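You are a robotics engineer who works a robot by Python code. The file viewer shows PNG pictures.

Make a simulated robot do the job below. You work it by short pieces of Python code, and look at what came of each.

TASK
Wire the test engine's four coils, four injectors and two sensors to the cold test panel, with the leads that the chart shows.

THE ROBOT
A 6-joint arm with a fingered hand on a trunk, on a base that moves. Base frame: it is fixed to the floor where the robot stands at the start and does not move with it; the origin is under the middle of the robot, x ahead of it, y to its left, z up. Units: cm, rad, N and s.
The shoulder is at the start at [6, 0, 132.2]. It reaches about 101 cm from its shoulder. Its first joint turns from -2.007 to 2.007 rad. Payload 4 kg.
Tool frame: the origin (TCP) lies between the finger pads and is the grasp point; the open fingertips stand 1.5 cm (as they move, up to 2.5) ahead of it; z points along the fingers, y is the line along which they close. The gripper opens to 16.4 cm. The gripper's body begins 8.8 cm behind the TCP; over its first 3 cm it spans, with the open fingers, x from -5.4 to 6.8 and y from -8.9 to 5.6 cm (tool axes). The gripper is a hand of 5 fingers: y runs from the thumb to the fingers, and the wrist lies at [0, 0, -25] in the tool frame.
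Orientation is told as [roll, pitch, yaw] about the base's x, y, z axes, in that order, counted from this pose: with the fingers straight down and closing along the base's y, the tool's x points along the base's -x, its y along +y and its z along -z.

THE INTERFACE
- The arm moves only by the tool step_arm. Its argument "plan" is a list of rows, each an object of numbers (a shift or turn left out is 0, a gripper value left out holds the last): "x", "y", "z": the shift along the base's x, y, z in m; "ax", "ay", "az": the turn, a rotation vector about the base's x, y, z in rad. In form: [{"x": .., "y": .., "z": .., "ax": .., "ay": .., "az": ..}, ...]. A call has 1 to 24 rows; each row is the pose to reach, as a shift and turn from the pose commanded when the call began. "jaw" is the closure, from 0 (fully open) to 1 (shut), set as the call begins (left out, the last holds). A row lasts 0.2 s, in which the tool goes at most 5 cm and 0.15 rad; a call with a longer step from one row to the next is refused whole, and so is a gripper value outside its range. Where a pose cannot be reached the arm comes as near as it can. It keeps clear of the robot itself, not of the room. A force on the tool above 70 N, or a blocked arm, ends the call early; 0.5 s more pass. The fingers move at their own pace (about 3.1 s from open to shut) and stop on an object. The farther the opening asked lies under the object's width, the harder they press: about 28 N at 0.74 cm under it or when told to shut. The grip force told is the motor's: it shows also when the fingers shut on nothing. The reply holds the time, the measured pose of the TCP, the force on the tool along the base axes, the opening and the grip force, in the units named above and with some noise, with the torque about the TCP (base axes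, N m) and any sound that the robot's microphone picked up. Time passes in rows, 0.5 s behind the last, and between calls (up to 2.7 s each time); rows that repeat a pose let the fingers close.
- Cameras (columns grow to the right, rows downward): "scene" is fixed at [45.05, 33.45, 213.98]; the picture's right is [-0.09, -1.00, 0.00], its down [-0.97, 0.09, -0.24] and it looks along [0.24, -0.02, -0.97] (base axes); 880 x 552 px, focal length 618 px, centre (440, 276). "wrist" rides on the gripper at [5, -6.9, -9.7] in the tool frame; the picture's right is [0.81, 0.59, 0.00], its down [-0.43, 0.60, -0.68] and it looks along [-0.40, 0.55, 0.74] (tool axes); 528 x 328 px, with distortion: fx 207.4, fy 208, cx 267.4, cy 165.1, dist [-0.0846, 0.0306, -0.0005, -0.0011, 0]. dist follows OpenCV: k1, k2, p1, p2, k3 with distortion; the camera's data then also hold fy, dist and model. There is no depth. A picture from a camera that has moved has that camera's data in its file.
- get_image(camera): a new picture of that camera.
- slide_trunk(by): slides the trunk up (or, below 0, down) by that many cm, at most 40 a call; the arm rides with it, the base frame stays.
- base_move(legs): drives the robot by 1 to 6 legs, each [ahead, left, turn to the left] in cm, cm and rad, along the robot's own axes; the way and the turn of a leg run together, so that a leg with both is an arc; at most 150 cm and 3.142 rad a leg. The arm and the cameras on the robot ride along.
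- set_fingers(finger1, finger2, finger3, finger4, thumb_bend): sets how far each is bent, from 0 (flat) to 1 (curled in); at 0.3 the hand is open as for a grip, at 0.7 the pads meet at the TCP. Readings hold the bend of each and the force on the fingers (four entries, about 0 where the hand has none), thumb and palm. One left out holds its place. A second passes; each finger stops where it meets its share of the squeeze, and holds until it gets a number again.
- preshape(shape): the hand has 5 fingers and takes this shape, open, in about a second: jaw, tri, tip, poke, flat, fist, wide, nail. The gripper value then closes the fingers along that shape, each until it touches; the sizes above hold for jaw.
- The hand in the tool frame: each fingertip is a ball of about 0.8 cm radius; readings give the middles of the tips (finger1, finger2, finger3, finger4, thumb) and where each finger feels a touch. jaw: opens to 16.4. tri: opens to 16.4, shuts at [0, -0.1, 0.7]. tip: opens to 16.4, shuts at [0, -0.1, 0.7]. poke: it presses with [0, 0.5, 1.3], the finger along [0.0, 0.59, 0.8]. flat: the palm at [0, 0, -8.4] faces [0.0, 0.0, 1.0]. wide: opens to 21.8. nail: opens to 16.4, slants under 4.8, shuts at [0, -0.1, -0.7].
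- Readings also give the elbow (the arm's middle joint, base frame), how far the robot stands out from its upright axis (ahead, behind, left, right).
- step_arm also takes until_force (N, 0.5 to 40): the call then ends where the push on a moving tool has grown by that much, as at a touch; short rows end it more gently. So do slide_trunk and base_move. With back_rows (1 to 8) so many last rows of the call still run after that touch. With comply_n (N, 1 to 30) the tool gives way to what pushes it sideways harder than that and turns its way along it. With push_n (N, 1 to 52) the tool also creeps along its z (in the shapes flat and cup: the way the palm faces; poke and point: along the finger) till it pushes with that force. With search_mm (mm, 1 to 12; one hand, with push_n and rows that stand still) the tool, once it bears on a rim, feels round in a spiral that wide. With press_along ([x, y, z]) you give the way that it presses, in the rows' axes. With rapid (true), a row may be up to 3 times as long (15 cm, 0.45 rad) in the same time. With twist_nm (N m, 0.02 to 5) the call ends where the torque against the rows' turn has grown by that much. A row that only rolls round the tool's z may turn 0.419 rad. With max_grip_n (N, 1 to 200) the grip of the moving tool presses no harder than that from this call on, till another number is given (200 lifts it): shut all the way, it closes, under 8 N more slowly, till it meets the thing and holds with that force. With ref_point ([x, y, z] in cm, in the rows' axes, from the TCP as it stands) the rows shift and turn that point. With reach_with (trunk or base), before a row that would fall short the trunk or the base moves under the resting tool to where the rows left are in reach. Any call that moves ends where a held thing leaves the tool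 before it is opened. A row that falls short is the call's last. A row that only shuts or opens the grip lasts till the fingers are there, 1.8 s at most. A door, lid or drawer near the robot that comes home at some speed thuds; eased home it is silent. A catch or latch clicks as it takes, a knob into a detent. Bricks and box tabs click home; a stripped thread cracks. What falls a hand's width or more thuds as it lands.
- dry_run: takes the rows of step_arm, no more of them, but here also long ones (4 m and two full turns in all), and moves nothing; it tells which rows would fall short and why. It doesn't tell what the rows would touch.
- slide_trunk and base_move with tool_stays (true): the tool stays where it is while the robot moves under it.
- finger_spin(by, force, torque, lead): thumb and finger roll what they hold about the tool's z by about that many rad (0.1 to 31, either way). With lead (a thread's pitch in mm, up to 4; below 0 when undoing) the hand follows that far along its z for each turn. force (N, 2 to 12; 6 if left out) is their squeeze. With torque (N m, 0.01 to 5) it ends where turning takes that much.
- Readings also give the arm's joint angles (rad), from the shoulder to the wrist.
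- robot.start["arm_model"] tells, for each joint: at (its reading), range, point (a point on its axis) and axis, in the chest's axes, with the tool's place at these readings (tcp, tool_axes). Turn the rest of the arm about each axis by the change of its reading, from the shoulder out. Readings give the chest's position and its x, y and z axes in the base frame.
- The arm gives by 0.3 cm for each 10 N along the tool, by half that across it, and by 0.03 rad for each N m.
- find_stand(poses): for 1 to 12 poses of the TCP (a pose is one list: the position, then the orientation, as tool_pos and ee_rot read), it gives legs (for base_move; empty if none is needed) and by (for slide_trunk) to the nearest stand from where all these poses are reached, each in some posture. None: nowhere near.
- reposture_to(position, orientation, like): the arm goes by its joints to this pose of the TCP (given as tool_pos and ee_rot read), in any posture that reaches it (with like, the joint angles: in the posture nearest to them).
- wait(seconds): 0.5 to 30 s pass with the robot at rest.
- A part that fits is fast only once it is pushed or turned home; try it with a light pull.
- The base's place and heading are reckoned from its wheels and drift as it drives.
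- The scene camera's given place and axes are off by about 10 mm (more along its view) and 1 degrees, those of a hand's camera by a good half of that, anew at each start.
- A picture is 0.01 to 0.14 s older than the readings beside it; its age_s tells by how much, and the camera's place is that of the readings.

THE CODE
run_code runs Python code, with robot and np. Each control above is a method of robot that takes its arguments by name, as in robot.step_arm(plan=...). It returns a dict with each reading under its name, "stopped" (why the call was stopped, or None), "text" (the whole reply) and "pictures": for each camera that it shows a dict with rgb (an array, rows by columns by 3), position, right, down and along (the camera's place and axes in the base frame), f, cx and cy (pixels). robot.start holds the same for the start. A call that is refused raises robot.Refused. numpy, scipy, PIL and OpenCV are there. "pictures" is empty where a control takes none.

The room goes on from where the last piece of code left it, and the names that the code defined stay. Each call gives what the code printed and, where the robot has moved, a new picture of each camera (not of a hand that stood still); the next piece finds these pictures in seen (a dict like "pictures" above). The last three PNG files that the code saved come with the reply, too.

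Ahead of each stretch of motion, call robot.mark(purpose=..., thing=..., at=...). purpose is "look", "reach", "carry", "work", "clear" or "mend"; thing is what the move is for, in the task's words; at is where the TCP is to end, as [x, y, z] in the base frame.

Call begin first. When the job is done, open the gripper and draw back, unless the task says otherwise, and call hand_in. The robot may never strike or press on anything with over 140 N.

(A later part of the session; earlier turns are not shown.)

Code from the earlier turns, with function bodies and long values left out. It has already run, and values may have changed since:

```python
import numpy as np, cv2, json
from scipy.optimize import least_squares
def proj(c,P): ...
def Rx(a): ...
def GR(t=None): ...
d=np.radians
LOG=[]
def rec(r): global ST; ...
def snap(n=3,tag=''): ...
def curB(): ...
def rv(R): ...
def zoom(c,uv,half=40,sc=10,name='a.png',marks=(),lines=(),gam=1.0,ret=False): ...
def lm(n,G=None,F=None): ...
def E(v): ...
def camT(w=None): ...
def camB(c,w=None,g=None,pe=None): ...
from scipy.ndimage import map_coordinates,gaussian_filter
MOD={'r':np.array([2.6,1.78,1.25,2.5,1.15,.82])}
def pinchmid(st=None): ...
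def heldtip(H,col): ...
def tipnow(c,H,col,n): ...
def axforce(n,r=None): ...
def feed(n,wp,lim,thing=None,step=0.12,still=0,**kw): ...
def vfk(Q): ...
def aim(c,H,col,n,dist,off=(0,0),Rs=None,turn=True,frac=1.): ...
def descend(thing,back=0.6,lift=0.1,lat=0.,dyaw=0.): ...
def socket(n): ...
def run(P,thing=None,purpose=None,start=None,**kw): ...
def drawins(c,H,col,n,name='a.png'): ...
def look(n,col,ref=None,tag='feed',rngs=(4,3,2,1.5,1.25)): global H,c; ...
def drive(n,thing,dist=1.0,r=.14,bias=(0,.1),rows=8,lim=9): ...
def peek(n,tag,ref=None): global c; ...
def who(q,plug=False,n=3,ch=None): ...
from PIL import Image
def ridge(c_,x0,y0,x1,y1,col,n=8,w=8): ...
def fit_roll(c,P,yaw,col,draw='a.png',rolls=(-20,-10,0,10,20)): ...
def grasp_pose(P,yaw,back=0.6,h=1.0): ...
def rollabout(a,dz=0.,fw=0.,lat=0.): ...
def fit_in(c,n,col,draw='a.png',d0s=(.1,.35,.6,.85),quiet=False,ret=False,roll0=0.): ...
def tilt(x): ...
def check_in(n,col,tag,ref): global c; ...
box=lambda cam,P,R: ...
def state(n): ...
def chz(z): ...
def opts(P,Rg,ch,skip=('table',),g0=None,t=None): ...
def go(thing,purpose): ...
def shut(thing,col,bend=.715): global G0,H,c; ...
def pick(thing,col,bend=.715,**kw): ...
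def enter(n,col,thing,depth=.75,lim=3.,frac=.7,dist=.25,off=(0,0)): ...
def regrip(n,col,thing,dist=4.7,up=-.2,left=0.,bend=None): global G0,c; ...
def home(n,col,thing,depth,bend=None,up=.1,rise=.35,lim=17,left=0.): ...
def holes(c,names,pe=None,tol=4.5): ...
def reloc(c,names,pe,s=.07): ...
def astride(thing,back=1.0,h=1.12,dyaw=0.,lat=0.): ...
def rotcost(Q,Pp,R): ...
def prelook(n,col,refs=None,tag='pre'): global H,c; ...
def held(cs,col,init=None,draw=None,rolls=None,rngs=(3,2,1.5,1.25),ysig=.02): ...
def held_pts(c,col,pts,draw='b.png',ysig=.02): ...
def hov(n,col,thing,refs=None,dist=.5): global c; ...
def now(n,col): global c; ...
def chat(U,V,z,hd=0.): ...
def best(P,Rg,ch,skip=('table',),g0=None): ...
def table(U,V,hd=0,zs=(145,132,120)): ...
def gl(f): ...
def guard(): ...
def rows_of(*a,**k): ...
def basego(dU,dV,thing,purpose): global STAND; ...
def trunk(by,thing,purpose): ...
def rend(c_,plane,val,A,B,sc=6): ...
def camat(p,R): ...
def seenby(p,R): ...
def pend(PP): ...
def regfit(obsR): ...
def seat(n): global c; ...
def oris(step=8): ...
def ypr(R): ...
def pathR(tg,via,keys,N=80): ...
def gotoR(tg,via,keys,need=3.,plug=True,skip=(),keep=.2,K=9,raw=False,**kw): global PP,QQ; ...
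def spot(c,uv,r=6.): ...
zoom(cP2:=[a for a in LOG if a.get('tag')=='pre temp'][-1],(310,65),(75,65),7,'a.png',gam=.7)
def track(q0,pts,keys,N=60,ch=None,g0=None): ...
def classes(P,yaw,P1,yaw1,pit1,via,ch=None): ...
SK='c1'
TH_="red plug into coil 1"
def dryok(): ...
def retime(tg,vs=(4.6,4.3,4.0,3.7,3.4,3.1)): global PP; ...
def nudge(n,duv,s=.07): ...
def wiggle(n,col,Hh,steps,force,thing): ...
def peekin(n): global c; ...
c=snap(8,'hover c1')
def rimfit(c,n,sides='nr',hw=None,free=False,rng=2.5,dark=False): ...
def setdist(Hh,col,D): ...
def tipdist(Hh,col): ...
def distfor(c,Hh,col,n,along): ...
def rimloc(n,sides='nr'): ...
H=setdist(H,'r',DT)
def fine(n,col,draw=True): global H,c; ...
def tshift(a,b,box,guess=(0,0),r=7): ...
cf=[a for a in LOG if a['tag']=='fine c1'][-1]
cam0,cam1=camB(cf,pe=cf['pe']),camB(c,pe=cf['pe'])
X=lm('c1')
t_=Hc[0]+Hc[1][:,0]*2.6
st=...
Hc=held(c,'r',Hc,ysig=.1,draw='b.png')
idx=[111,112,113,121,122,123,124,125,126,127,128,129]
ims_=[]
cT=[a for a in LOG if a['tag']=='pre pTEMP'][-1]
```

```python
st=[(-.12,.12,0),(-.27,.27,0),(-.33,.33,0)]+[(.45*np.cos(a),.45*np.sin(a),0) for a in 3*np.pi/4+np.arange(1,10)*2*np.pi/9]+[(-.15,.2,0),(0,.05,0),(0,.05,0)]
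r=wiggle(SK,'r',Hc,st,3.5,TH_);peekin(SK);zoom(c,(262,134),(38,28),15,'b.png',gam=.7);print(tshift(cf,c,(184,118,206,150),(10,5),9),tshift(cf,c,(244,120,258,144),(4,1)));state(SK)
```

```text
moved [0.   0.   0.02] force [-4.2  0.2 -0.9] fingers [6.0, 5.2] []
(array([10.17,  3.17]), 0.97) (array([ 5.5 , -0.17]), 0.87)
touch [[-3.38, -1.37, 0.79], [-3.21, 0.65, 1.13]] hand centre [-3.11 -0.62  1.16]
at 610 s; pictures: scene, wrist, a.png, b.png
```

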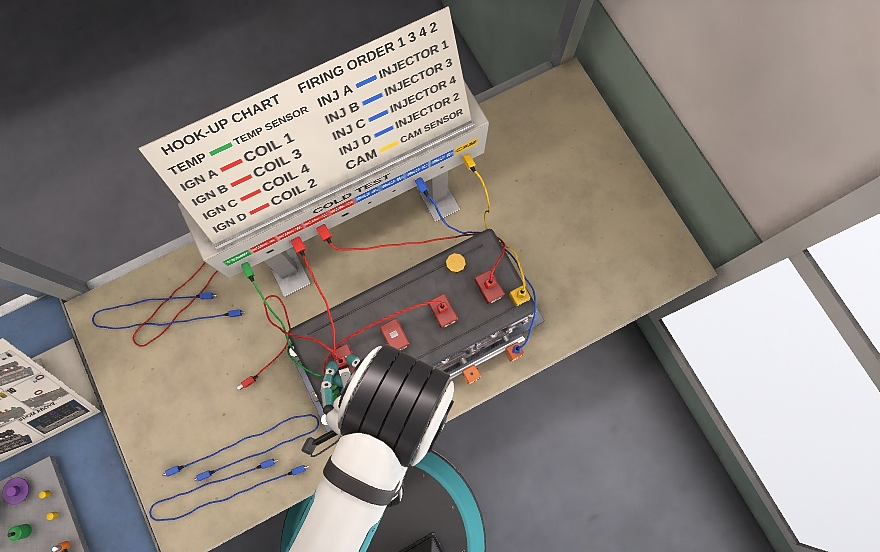

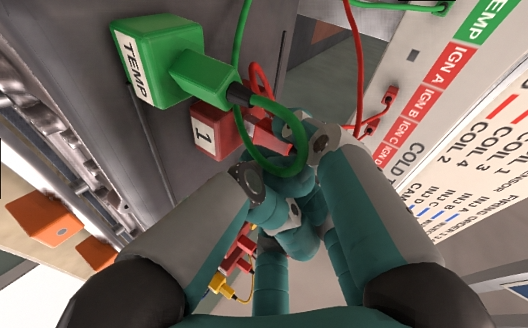

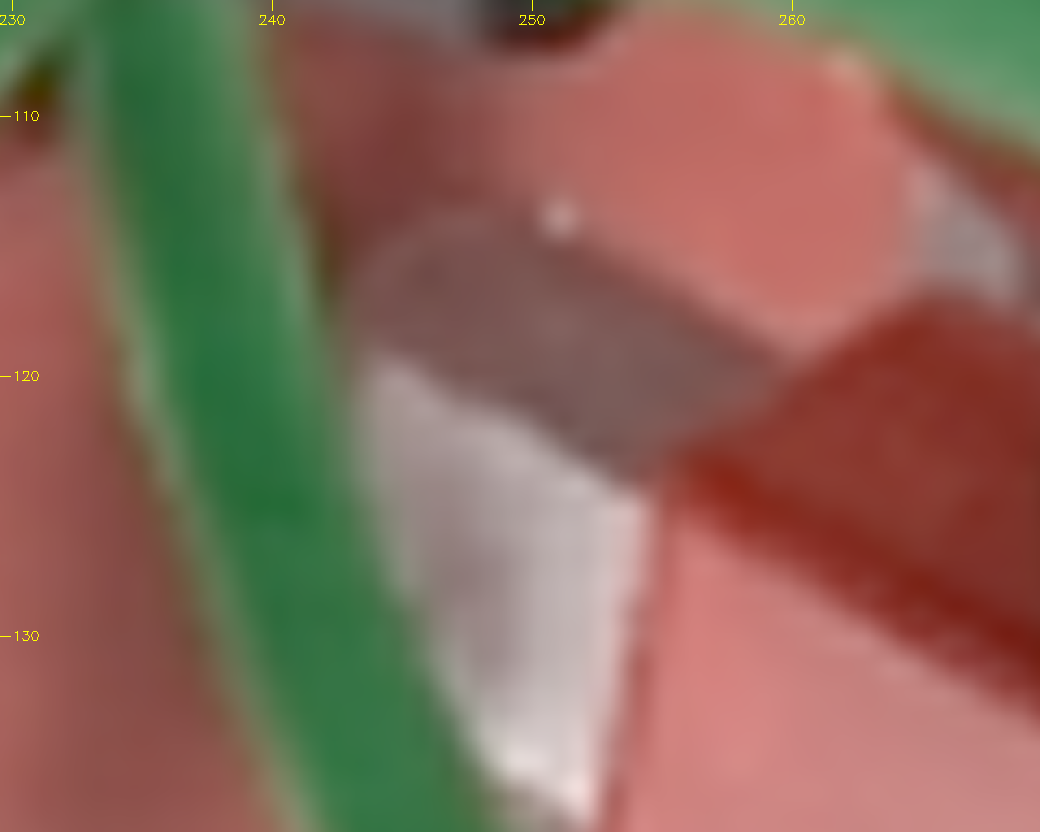

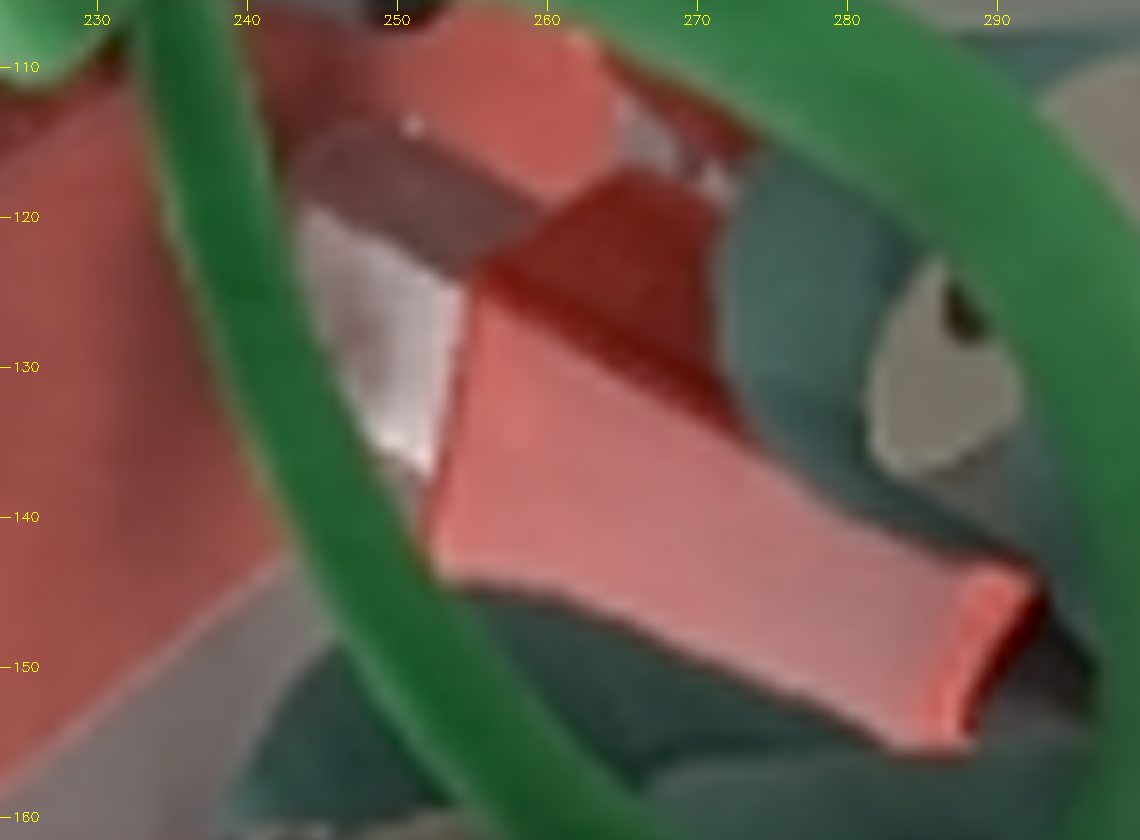

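```python
cc=c;r=feed(SK,[(-.4,0,-.15),(-.75,0,-.2)],6,TH_,step=.3)
pe=c['pe'].copy();c=snap(8,'fine c1');c['pe']=pe;rimloc(SK);H=held(c,'r',H,ysig=.1,draw='b.png');print(tipdist(H,'r'));tipnow(c,H,'r',SK);H=setdist(H,'r',15.65);tipnow(c,H,'r',SK);drawins(c,H,'r',SK);state(SK)
print('label',tshift(cc,c,(194,121,216,153),(-8,-3)),'plug',tshift(cc,c,(249,120,263,144),(-5,0)))
```

```text
moved [-0.68 -0.02 -0.4 ] force [ 0.2  0.2 -0.3] fingers 5.0 4.9 []
rim shift [-0.8  -0.26] q 0.68
held: centre [ 0.79  0.2  -0.52] roll,pitch,yaw [ -9.9 -12.   -1.1] tip [3.33 0.15 0.02] score 48
15.02690414586991
tip in socket frame (along,left,up) [-0.5  -0.6   0.53] roll,pitch,yaw [-0.5 -7.2 -9.1]
tip in socket frame (along,left,up) [-0.19 -0.23  0.13] roll,pitch,yaw [-0.5 -7.2 -9.1]
touch [[-3.93, -1.31, 0.6], [-3.75, 0.61, 0.89]] hand centre [-3.78 -0.58  0.76]
label (array([-9.67, -2.83]), 0.96) plug (array([-3.33, -0.67]), 0.86)
at 611 s; pictures: scene, wrist, b.png, a.png
```

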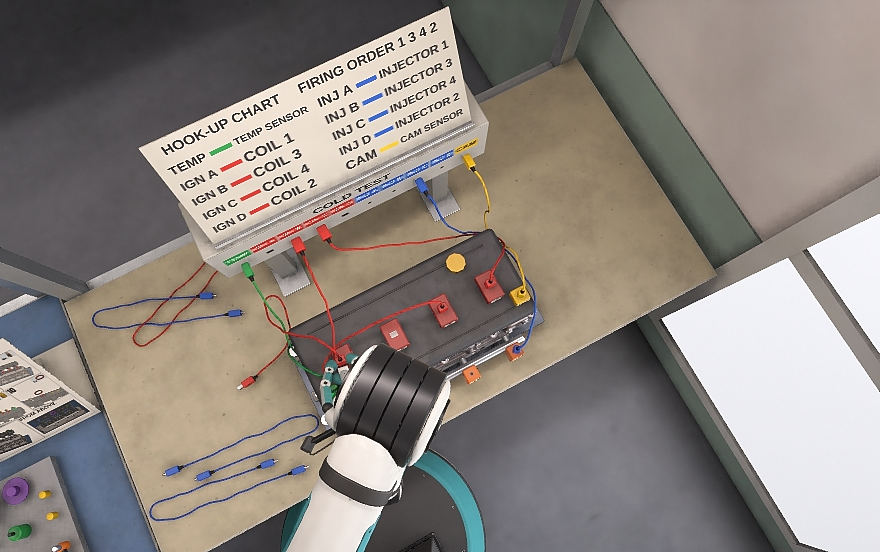

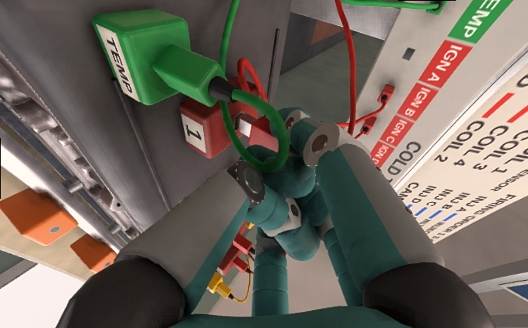

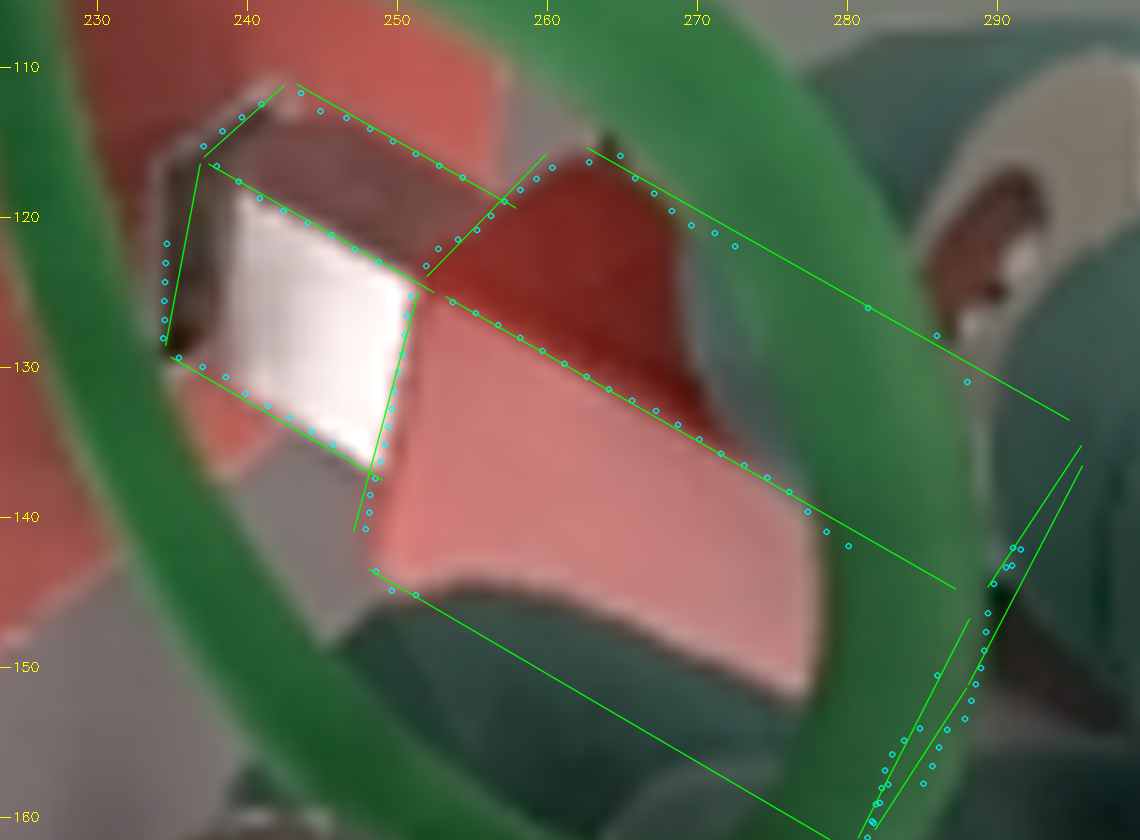

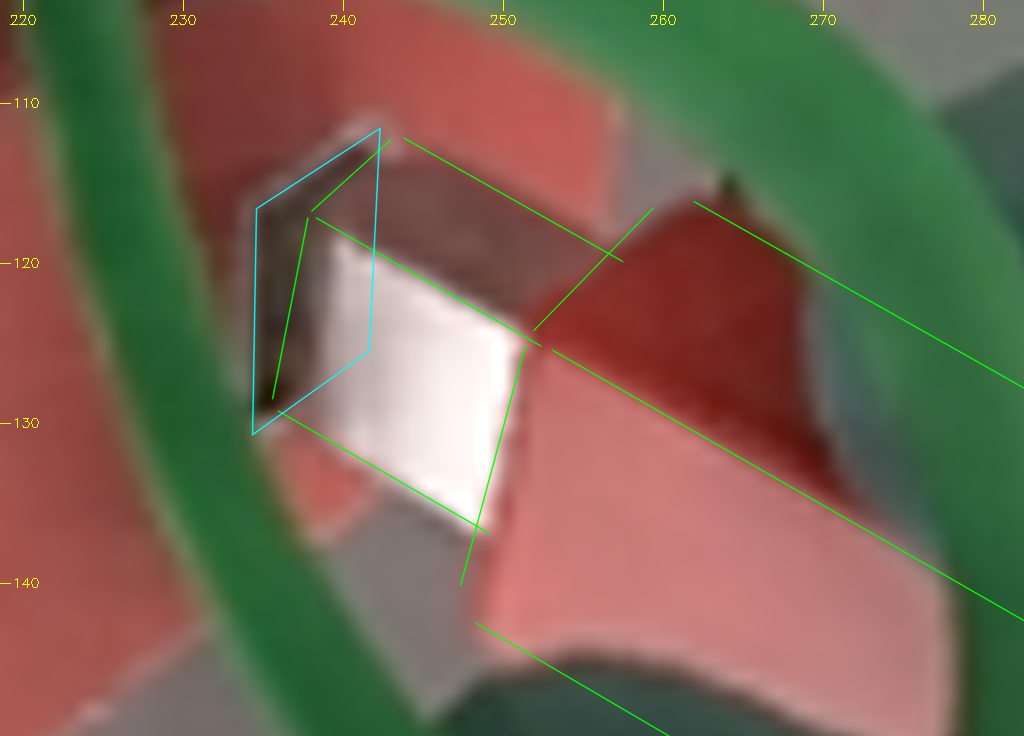

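```python
import inspect
pe=c['pe'].copy();print(pe.round(3))
c=snap(8,'hover c1 again');c['pe']=pe
zoom(c,(255,128),(40,30),14,'a.png',gam=.7)
zoom(cc,(255,128),(40,30),14,'b.png',gam=.7)
Image.fromarray(cv2.resize(c['rgb'],None,fx=2,fy=2,interpolation=cv2.INTER_CUBIC)).save('c.png')
print(ST['finger forces'],ST['finger bends'] if 'finger bends' in ST else list(ST.keys()))
```

```text
[-0.02 -0.02  0.03 -0.   -0.    0.  ]
[5.0, 0.1, 4.9, 0.0, 0.1, 0.0] ['stopped', 'text', 'clock', 'tool_pos', 'ee_rot', 'wrist_force', 'ft_torque', 'grip_width', 'grip_force', 'shape', 'bend', 'finger forces', 'fingertips', 'touch', 'joint angles', 'elbow', "joints allow a turn about the tool's z of", 'trunk travel left (down, up)', 'robot x, y, heading', 'stands out', 'chest position', 'chest axes', 'pictures']
at 611 s; pictures: a.png, b.png, c.png
```

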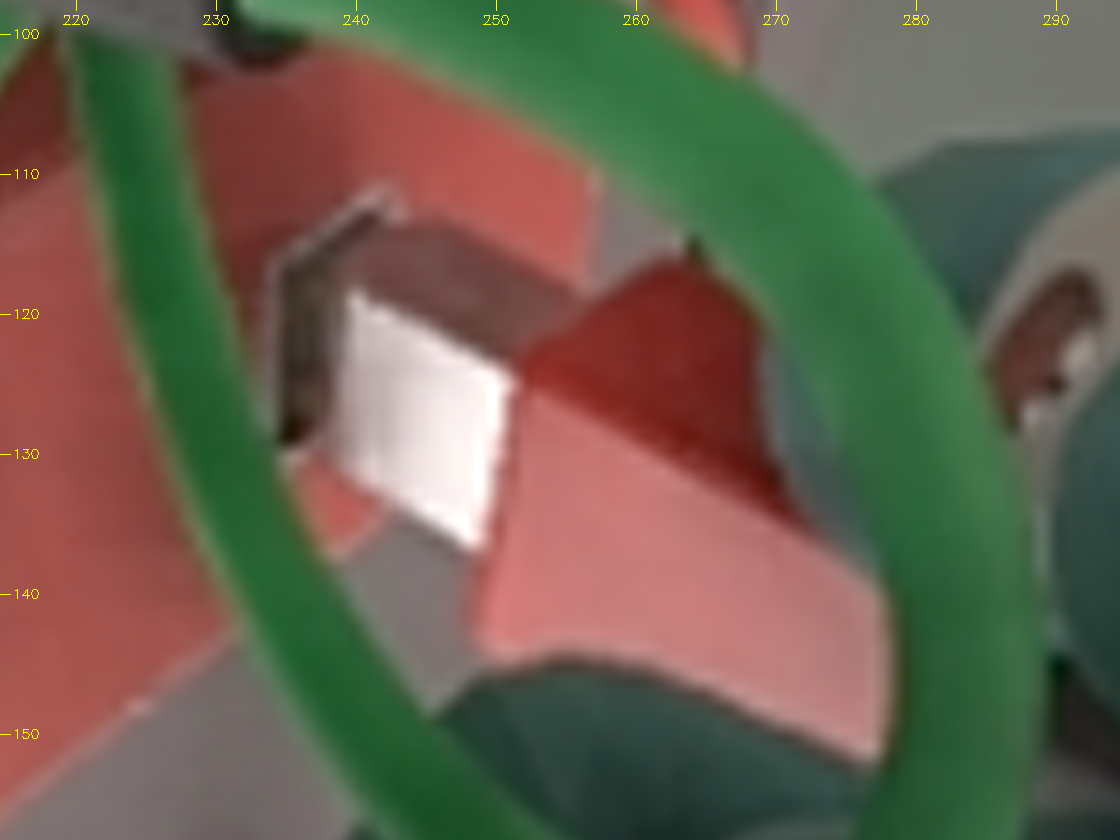

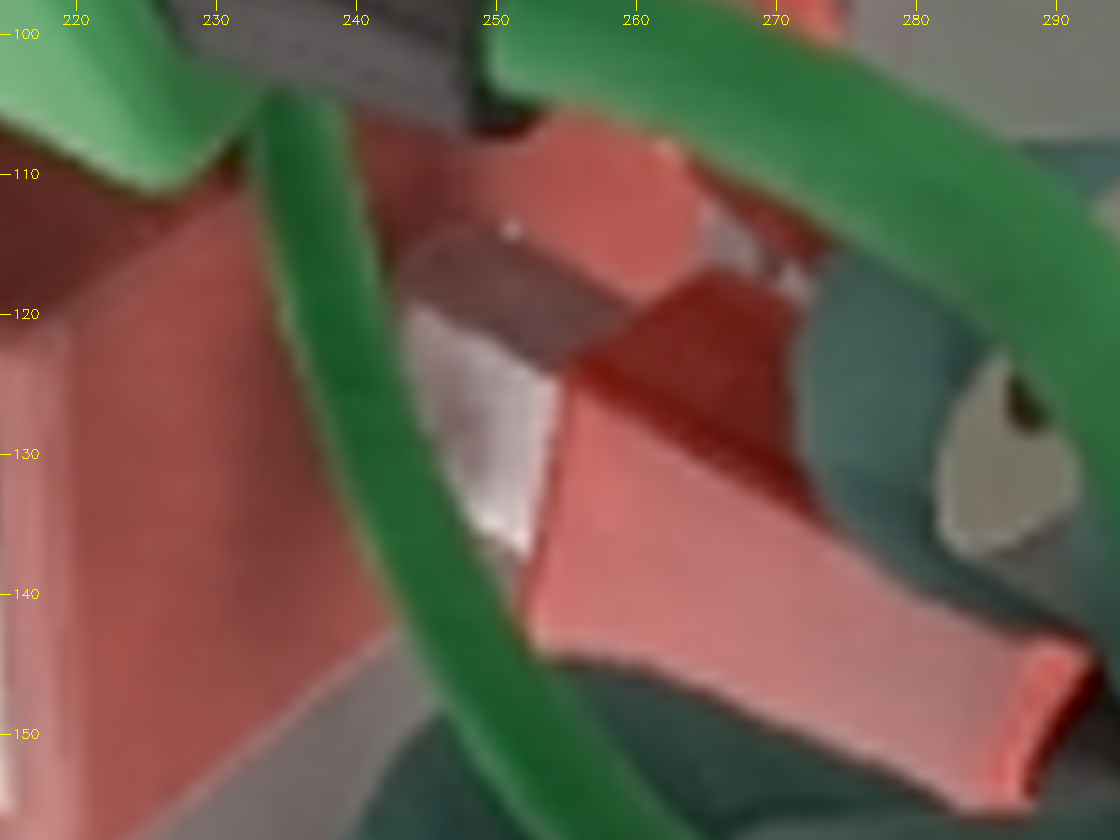

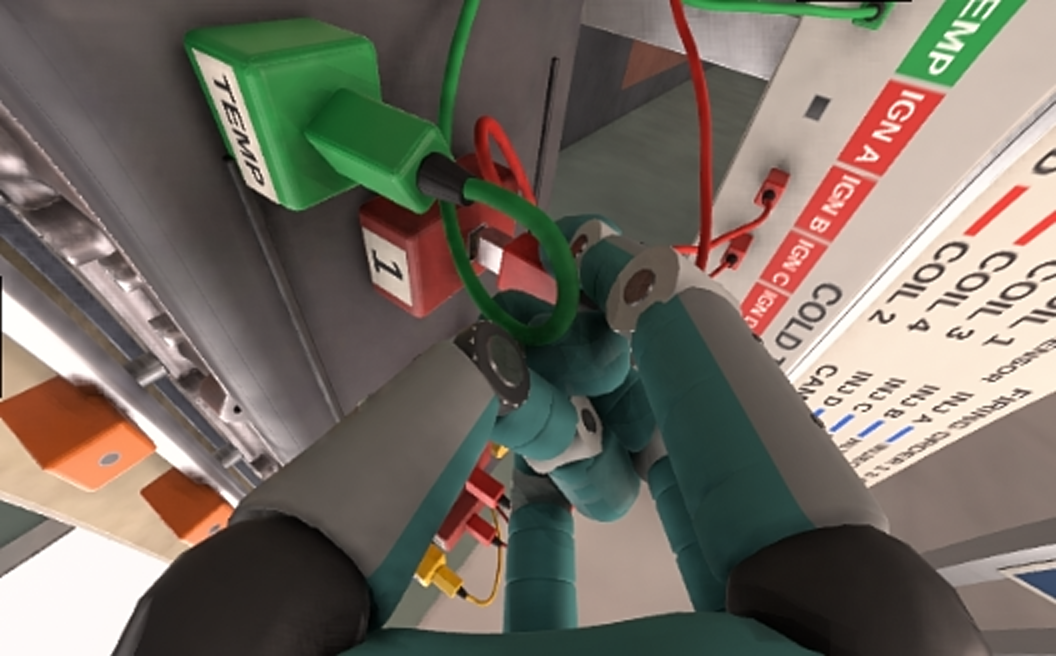

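```python
def held_corners(c,pts,draw='b.png'):
    ct=camT();Gr=GR();mid=pinchmid(c['st']);m=MOD['r'];L,W,Hh=m[0]/2-.04,m[1]/2-.04,m[2]/2-.04;w,h=m[4]/2-.01,m[5]/2-.01
    X={'T1':[m[3],-w,h],'T2':[m[3],w,h],'T3':[m[3],-w,-h],'A':[L,-W,-Hh],'B':[L,-W,Hh],'C':[L,W,Hh],'R':[-L,-W,Hh]};Xs=np.array([X[k] for k in pts]);Y=np.array(list(pts.values()),float)
    PRx=lambda x:(mid+Gr@x[:3],Gr@E([0,x[4],x[5]])@Rx(x[3]))
    o=least_squares(lambda x:np.r_[((proj(ct,PRx(x)[0]+Xs@PRx(x)[1].T)-Y)).ravel()/.5,x[1]/.05,x[5]/.15],[.8,0,-.3,0,0,0.]);x=o.x;Pp,Rp=PRx(x)
    print('centre',x[:3].round(2),'rpy',np.degrees(x[3:]).round(1),'res',(o.fun[:-2]*.5).round(1));return Pp,Rp
H0_=held_corners(c,{'T1':(239.3,118.3),'T2':(238.3,131),'T3':(246.5,113.3),'B':(251.7,124.5),'C':(248.7,144.5),'A':(262.8,115.7)})
H1_=held(c,'r',H0_,draw='b.png',ysig=.1,rngs=(1.5,1.25,1.))
print(tipdist(H0_,'r'),tipdist(H1_,'r'))
x,s=rimfit(c,'c1','nr');print(x,s)
for Hh in (H0_,H1_): tipnow(c,setdist(Hh,'r',15.65),'r','c1')
drawins(c,setdist(H1_,'r',15.65),'r','c1')
```

```text
centre [ 0.56  0.01 -0.22] rpy [-9.9 -2.3  5.1] res [-0.2 -0.6 -0.   0.3 -0.4 -0.1 -0.2  0.   0.5 -0.2  0.4  0.5]
held: centre [ 0.76  0.2  -0.51] roll,pitch,yaw [-9.8 -1.   5.7] tip [ 3.35  0.46 -0.47] score 58
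15.088551222941932 15.545045111689486
[-0.    0.02] 0.6754633784294128
tip in socket frame (along,left,up) [-0.41 -0.13  0.05] roll,pitch,yaw [ 0.1  1.2 -1.3]
tip in socket frame (along,left,up) [-0.42 -0.15  0.02] roll,pitch,yaw [ 0.4  2.4 -0.5]
at 611 s; pictures: b.png, a.png
```

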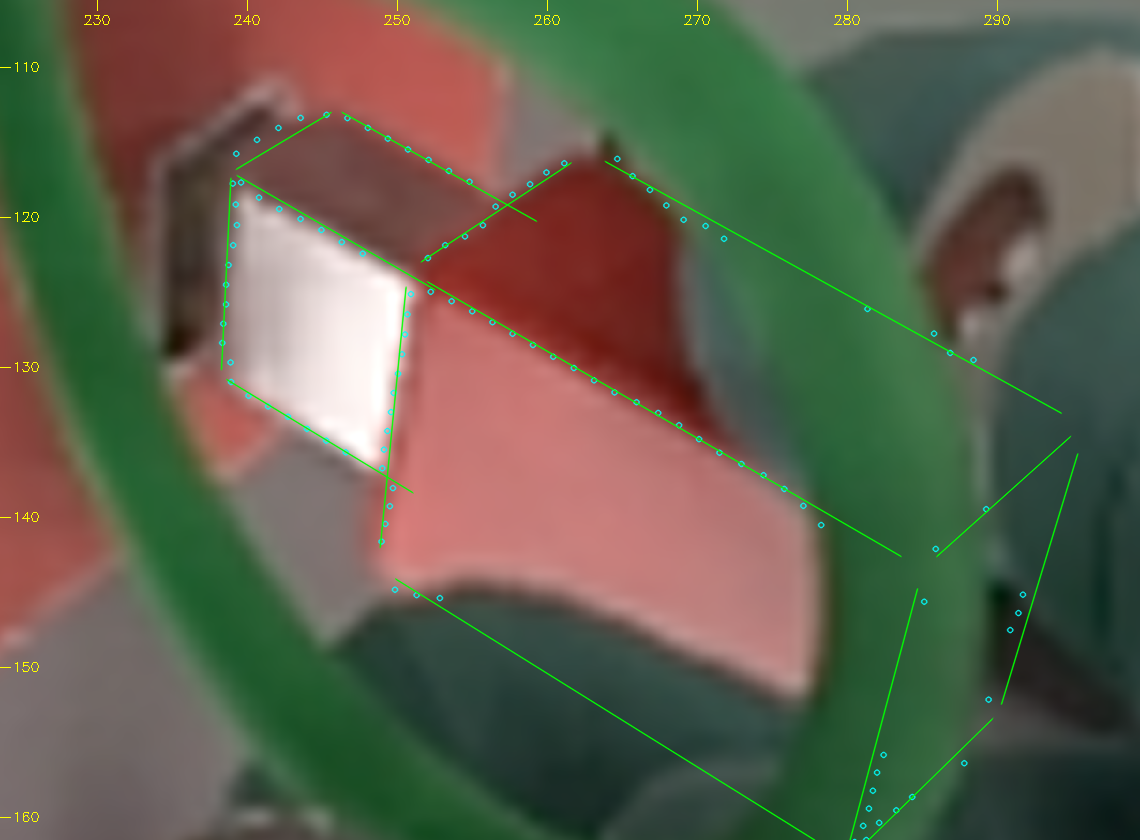

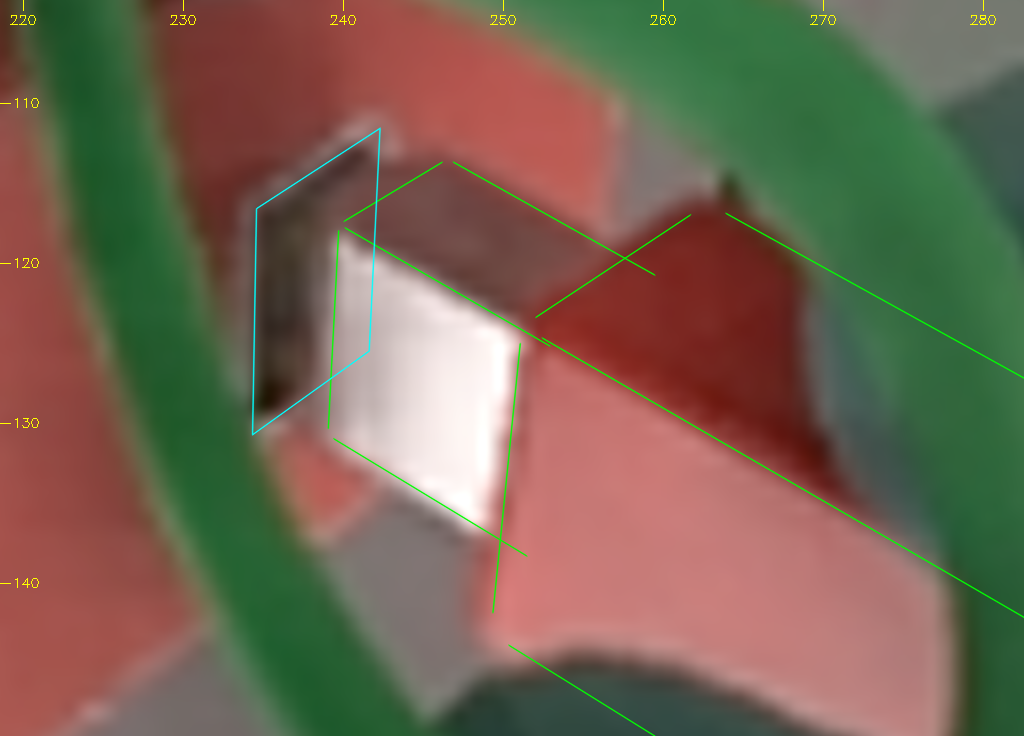

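```python
H=setdist(H1_,'r',15.65)
RT=socket('c1')[1]@E([0,d(-10),d(-7)])
tg=aim(c,H,'r','c1',.38,off=(-.36,.36),Rs=RT)
print(np.degrees(rv(tg[1]@curB()[1].T)).round(1),(tg[0]-curB()[0]).round(2))
def tipline(tg,Hh,col,k):
    p0,R0=curB();t=heldtip(Hh,col)[0];a=rv(tg[1]@R0.T);t0=p0+R0@t;t1=tg[0]+tg[1]@t
    return [(t0+(t1-t0)*u-E(a*u)@R0@t,E(a*u)@R0) for u in (1-np.cos(np.pi*np.arange(1,k+1)/k))/2]
P=tipline(tg,H,'r',5)
print(robot.dry_run(plan=rows_of(P,curB()))['text'][:300])
```

```text
[ 6.5 12.4  0.6] [ 0.47 -0.23  0.32]
every row is in reach
fingertips at the last pose, as now bent (base frame): [[58.0, 52.5, 100.6], [55.9, 50.5, 100.8], [58.9, 49.6, 100.1], [55.8, 51.3, 103.8], [56.5, 47.9, 105.3]]
at 611 s; pictures: scene, wrist
```

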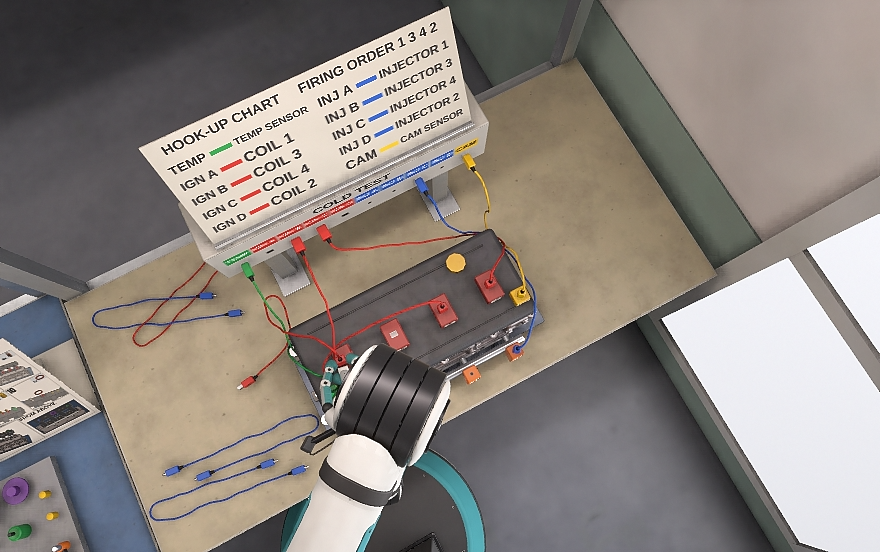

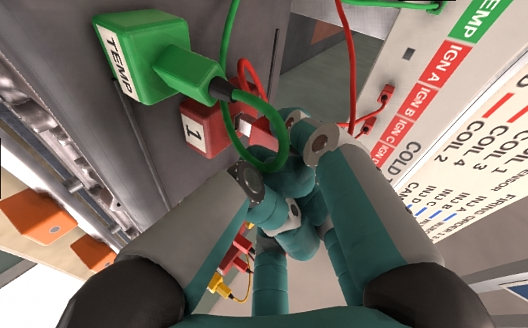

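```python
r=run(P,TH_,"mend",until_force=3.)
pe=c['pe'].copy();c=snap(6,'tilt c1');c['pe']=pe
H=held(c,'r',H,draw='b.png',ysig=.1,rngs=(1.5,1.25,1.));print(tipdist(H,'r'));H=setdist(H,'r',15.65)
tipnow(c,H,'r','c1');print(rimfit(c,'c1','nr'));drawins(c,H,'r','c1');print(ST['finger forces'],axforce('c1').round(1))
```

```text
held: centre [ 0.76  0.2  -0.5 ] roll,pitch,yaw [-9.4 -3.2  4.4] tip [ 3.35  0.4  -0.35] score 46
15.414582052282572
tip in socket frame (along,left,up) [-0.47 -0.32  0.37] roll,pitch,yaw [ -0.1 -11.8  -8.7]
(array([3.5, 0.2]), np.float64(0.228230282664299))
[5.0, 0.1, 5.0, 0.0, 0.1, 0.1] [-0.2 -0.8 -0.6]
at 612 s; pictures: scene, wrist, b.png, a.png
```

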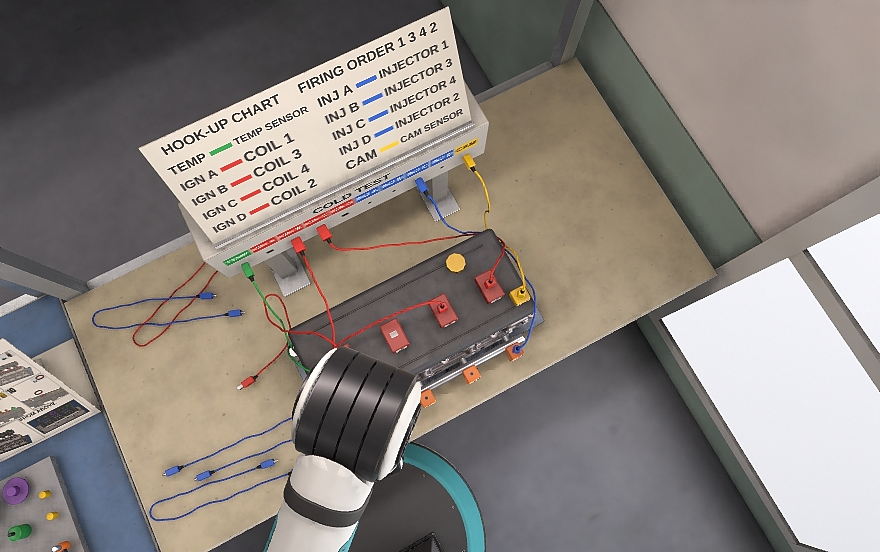

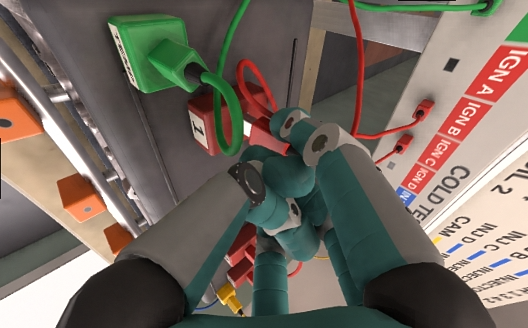

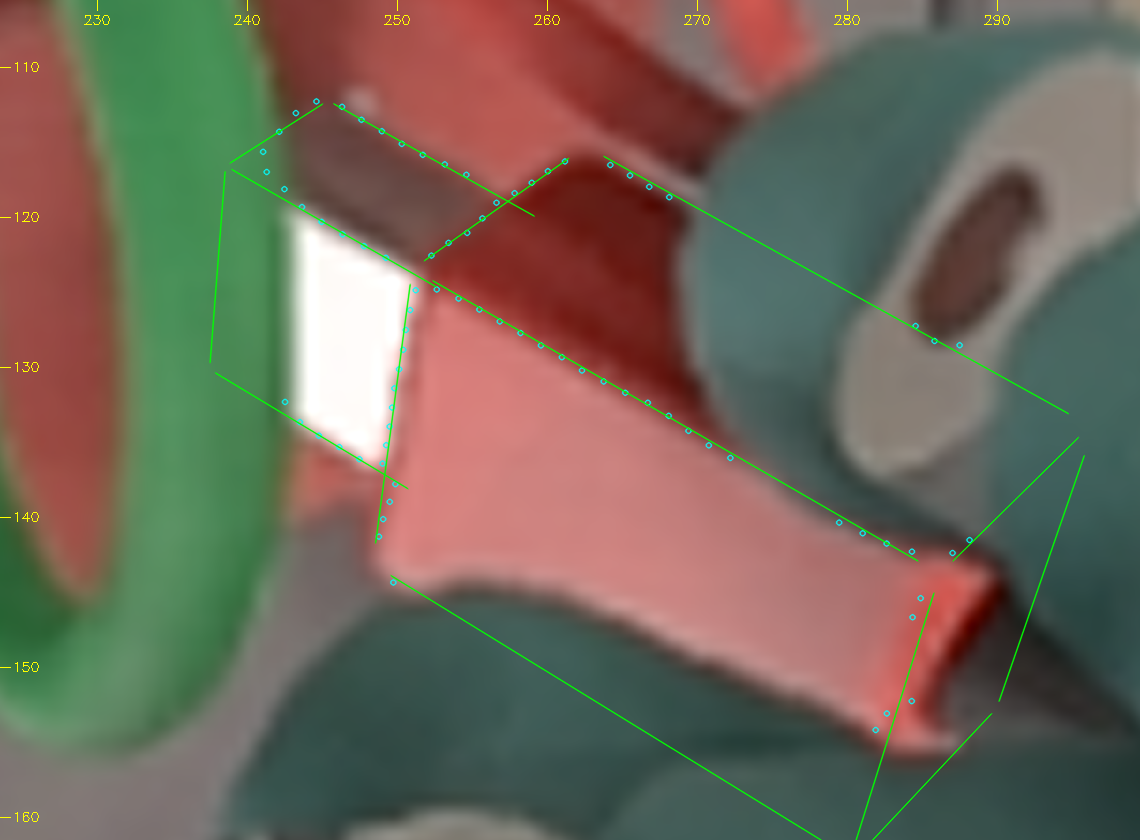

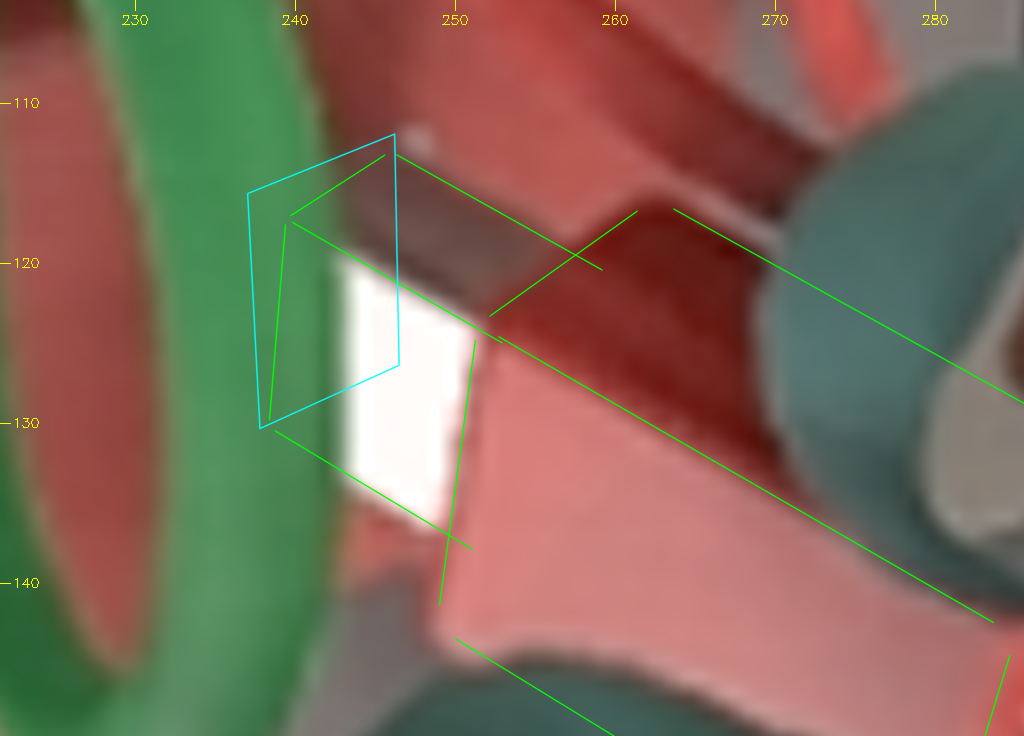

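```python
H=setdist(H1_,'r',15.65)
cprev=LOG[-2];print(cprev['tag'])
def planeview(c_,n,half=3.,sc=90,off=0.):
    S_,Rs=socket(n);cam=camB(c_,pe=c_.get('pe'));t=(np.arange(int(2*half*sc))/sc-half)
    Lf,Up=np.meshgrid(t,t);X=S_+Rs[:,0]*off+Lf[...,None]*Rs[:,1]+Up[...,None]*Rs[:,2]
    uv=proj(cam,X.reshape(-1,3)).reshape(len(t),len(t),2).astype(np.float32)
    im=cv2.remap(c_['rgb'],uv[...,0],uv[...,1],cv2.INTER_CUBIC);im=(255*(im/255.)**.7).astype(np.uint8)
    for k in np.arange(-half,half+.1,.5):
        p=int((k+half)*sc)
        for q in np.arange(-half,half+.1,.5): cv2.circle(im,(p,int((q+half)*sc)),1,(0,255,255),-1)
    return im
Image.fromarray(np.hstack([planeview(cprev,'c1'),planeview(c,'c1')])).save('a.png')
```

```text
hover c1 again
at 612 s; pictures: a.png
```

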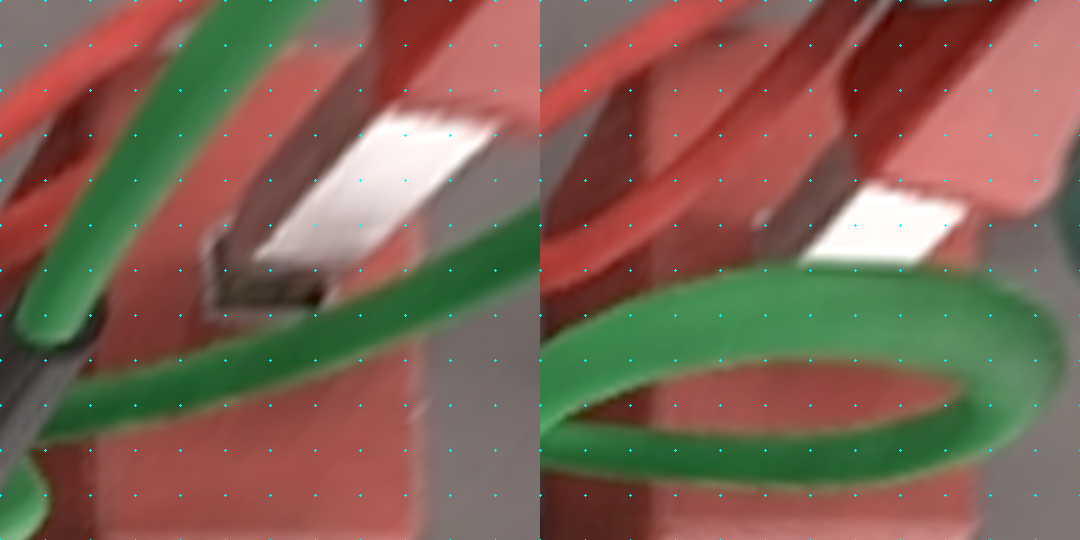

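```python
def planesamp(c_,n,ls,us,pe=None):
    S_,Rs=socket(n);cam=camB(c_,pe=c_.get('pe') if pe is None else pe);Lf,Up=np.meshgrid(ls,us);X=S_+Lf[...,None]*Rs[:,1]+Up[...,None]*Rs[:,2]
    uv=proj(cam,X.reshape(-1,3));return np.stack([map_coordinates(c_['rgb'][...,k].astype(float),[uv[:,1],uv[:,0]],order=3) for k in range(3)],-1).reshape(len(us),len(ls),3)
def edgepos(t,v):
    g=np.abs(np.gradient(v));g=np.maximum(g-.4*g.max(),0);return (t*g).sum()/g.sum()
for c_ in (cprev,c):
    ls=np.arange(1.2,2.4,.02);a=planesamp(c_,'c1',ls,np.arange(2.2,2.6,.05)).mean(0);e1=edgepos(ls,a[:,0]-a[:,1])
    ls=np.arange(-2.3,-1.3,.02);a=planesamp(c_,'c1',ls,np.arange(2.45,2.7,.05)).mean(0);e2=edgepos(ls,a[:,0])
    us=np.arange(2.45,3.9,.02);a=planesamp(c_,'c1',np.arange(-1,1.3,.05),us).mean(1)
    print(round(e1,3),round(e2,3),[int(v) for v in a[::4,1]])
Image.fromarray(np.hstack([planeview(cprev,'c1',4.5,60),planeview(c,'c1',4.5,60)])).save('a.png')
```

```text
1.649 -1.929 [50, 50, 50, 50, 50, 53, 66, 77, 88, 98, 98, 94, 121, 164, 162, 149, 126, 121, 122]
1.835 -1.74 [66, 54, 52, 54, 66, 79, 86, 95, 84, 99, 181, 168, 134, 129, 131, 122, 114, 105, 98]
at 612 s; pictures: a.png
```

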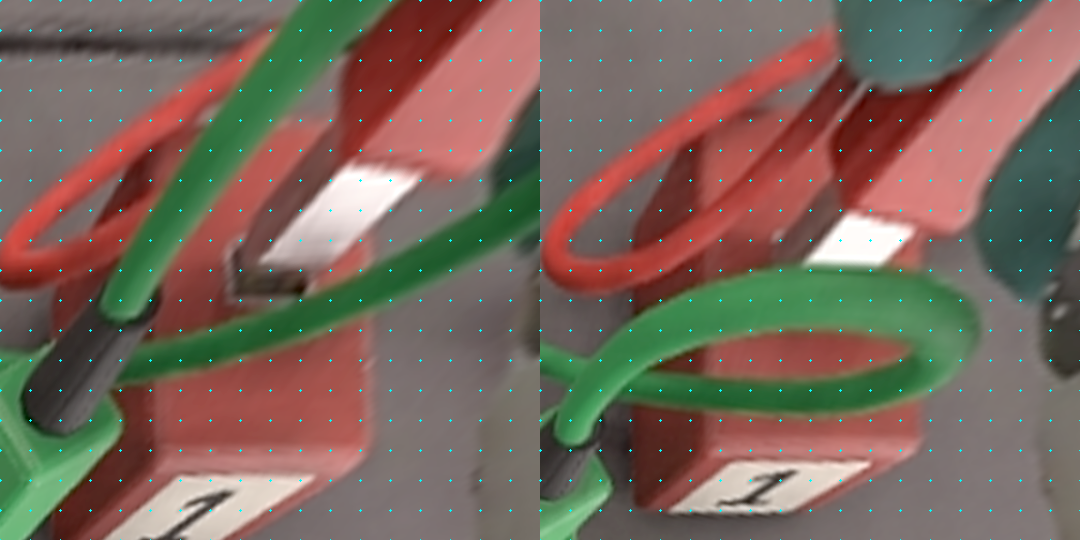

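```python
S_,Rs=socket('c1');cam=camB(c,pe=c['pe']);duv=proj(cam,S_+Rs@[0,.187,-.16])-proj(cam,S_);print(duv.round(2));nudge('c1',duv,s=.15)
e,a=tipnow(c,H,'r','c1')
wp=[np.array(w)-e for w in [(-.30,-.225,.225),(.15,.225,-.225),(.32,.2,-.2)]]
if e[0]>-.33: wp=wp[1:]
print(np.round(wp,2))
r=feed('c1',wp,1.6,TH_,step=.1)
now('c1','r');zoom(c,(255,128),(40,30),14,'b.png',gam=.7)
```

```text
[1.68 1.41]
tip in socket frame (along,left,up) [-0.4  -0.38  0.41] roll,pitch,yaw [-0.3 -9.9 -7.1]
[[ 0.1   0.16 -0.18]
 [ 0.55  0.61 -0.63]
 [ 0.72  0.58 -0.61]]
moved [ 0.63  0.47 -0.51] force [-0.3  0.4 -0.9] fingers 5.2 5.0 []
tip in socket frame (along,left,up) [ 0.25  0.07 -0.06] roll,pitch,yaw [-0.3 -9.9 -7. ]
at 615 s; pictures: scene, wrist, a.png, b.png
```

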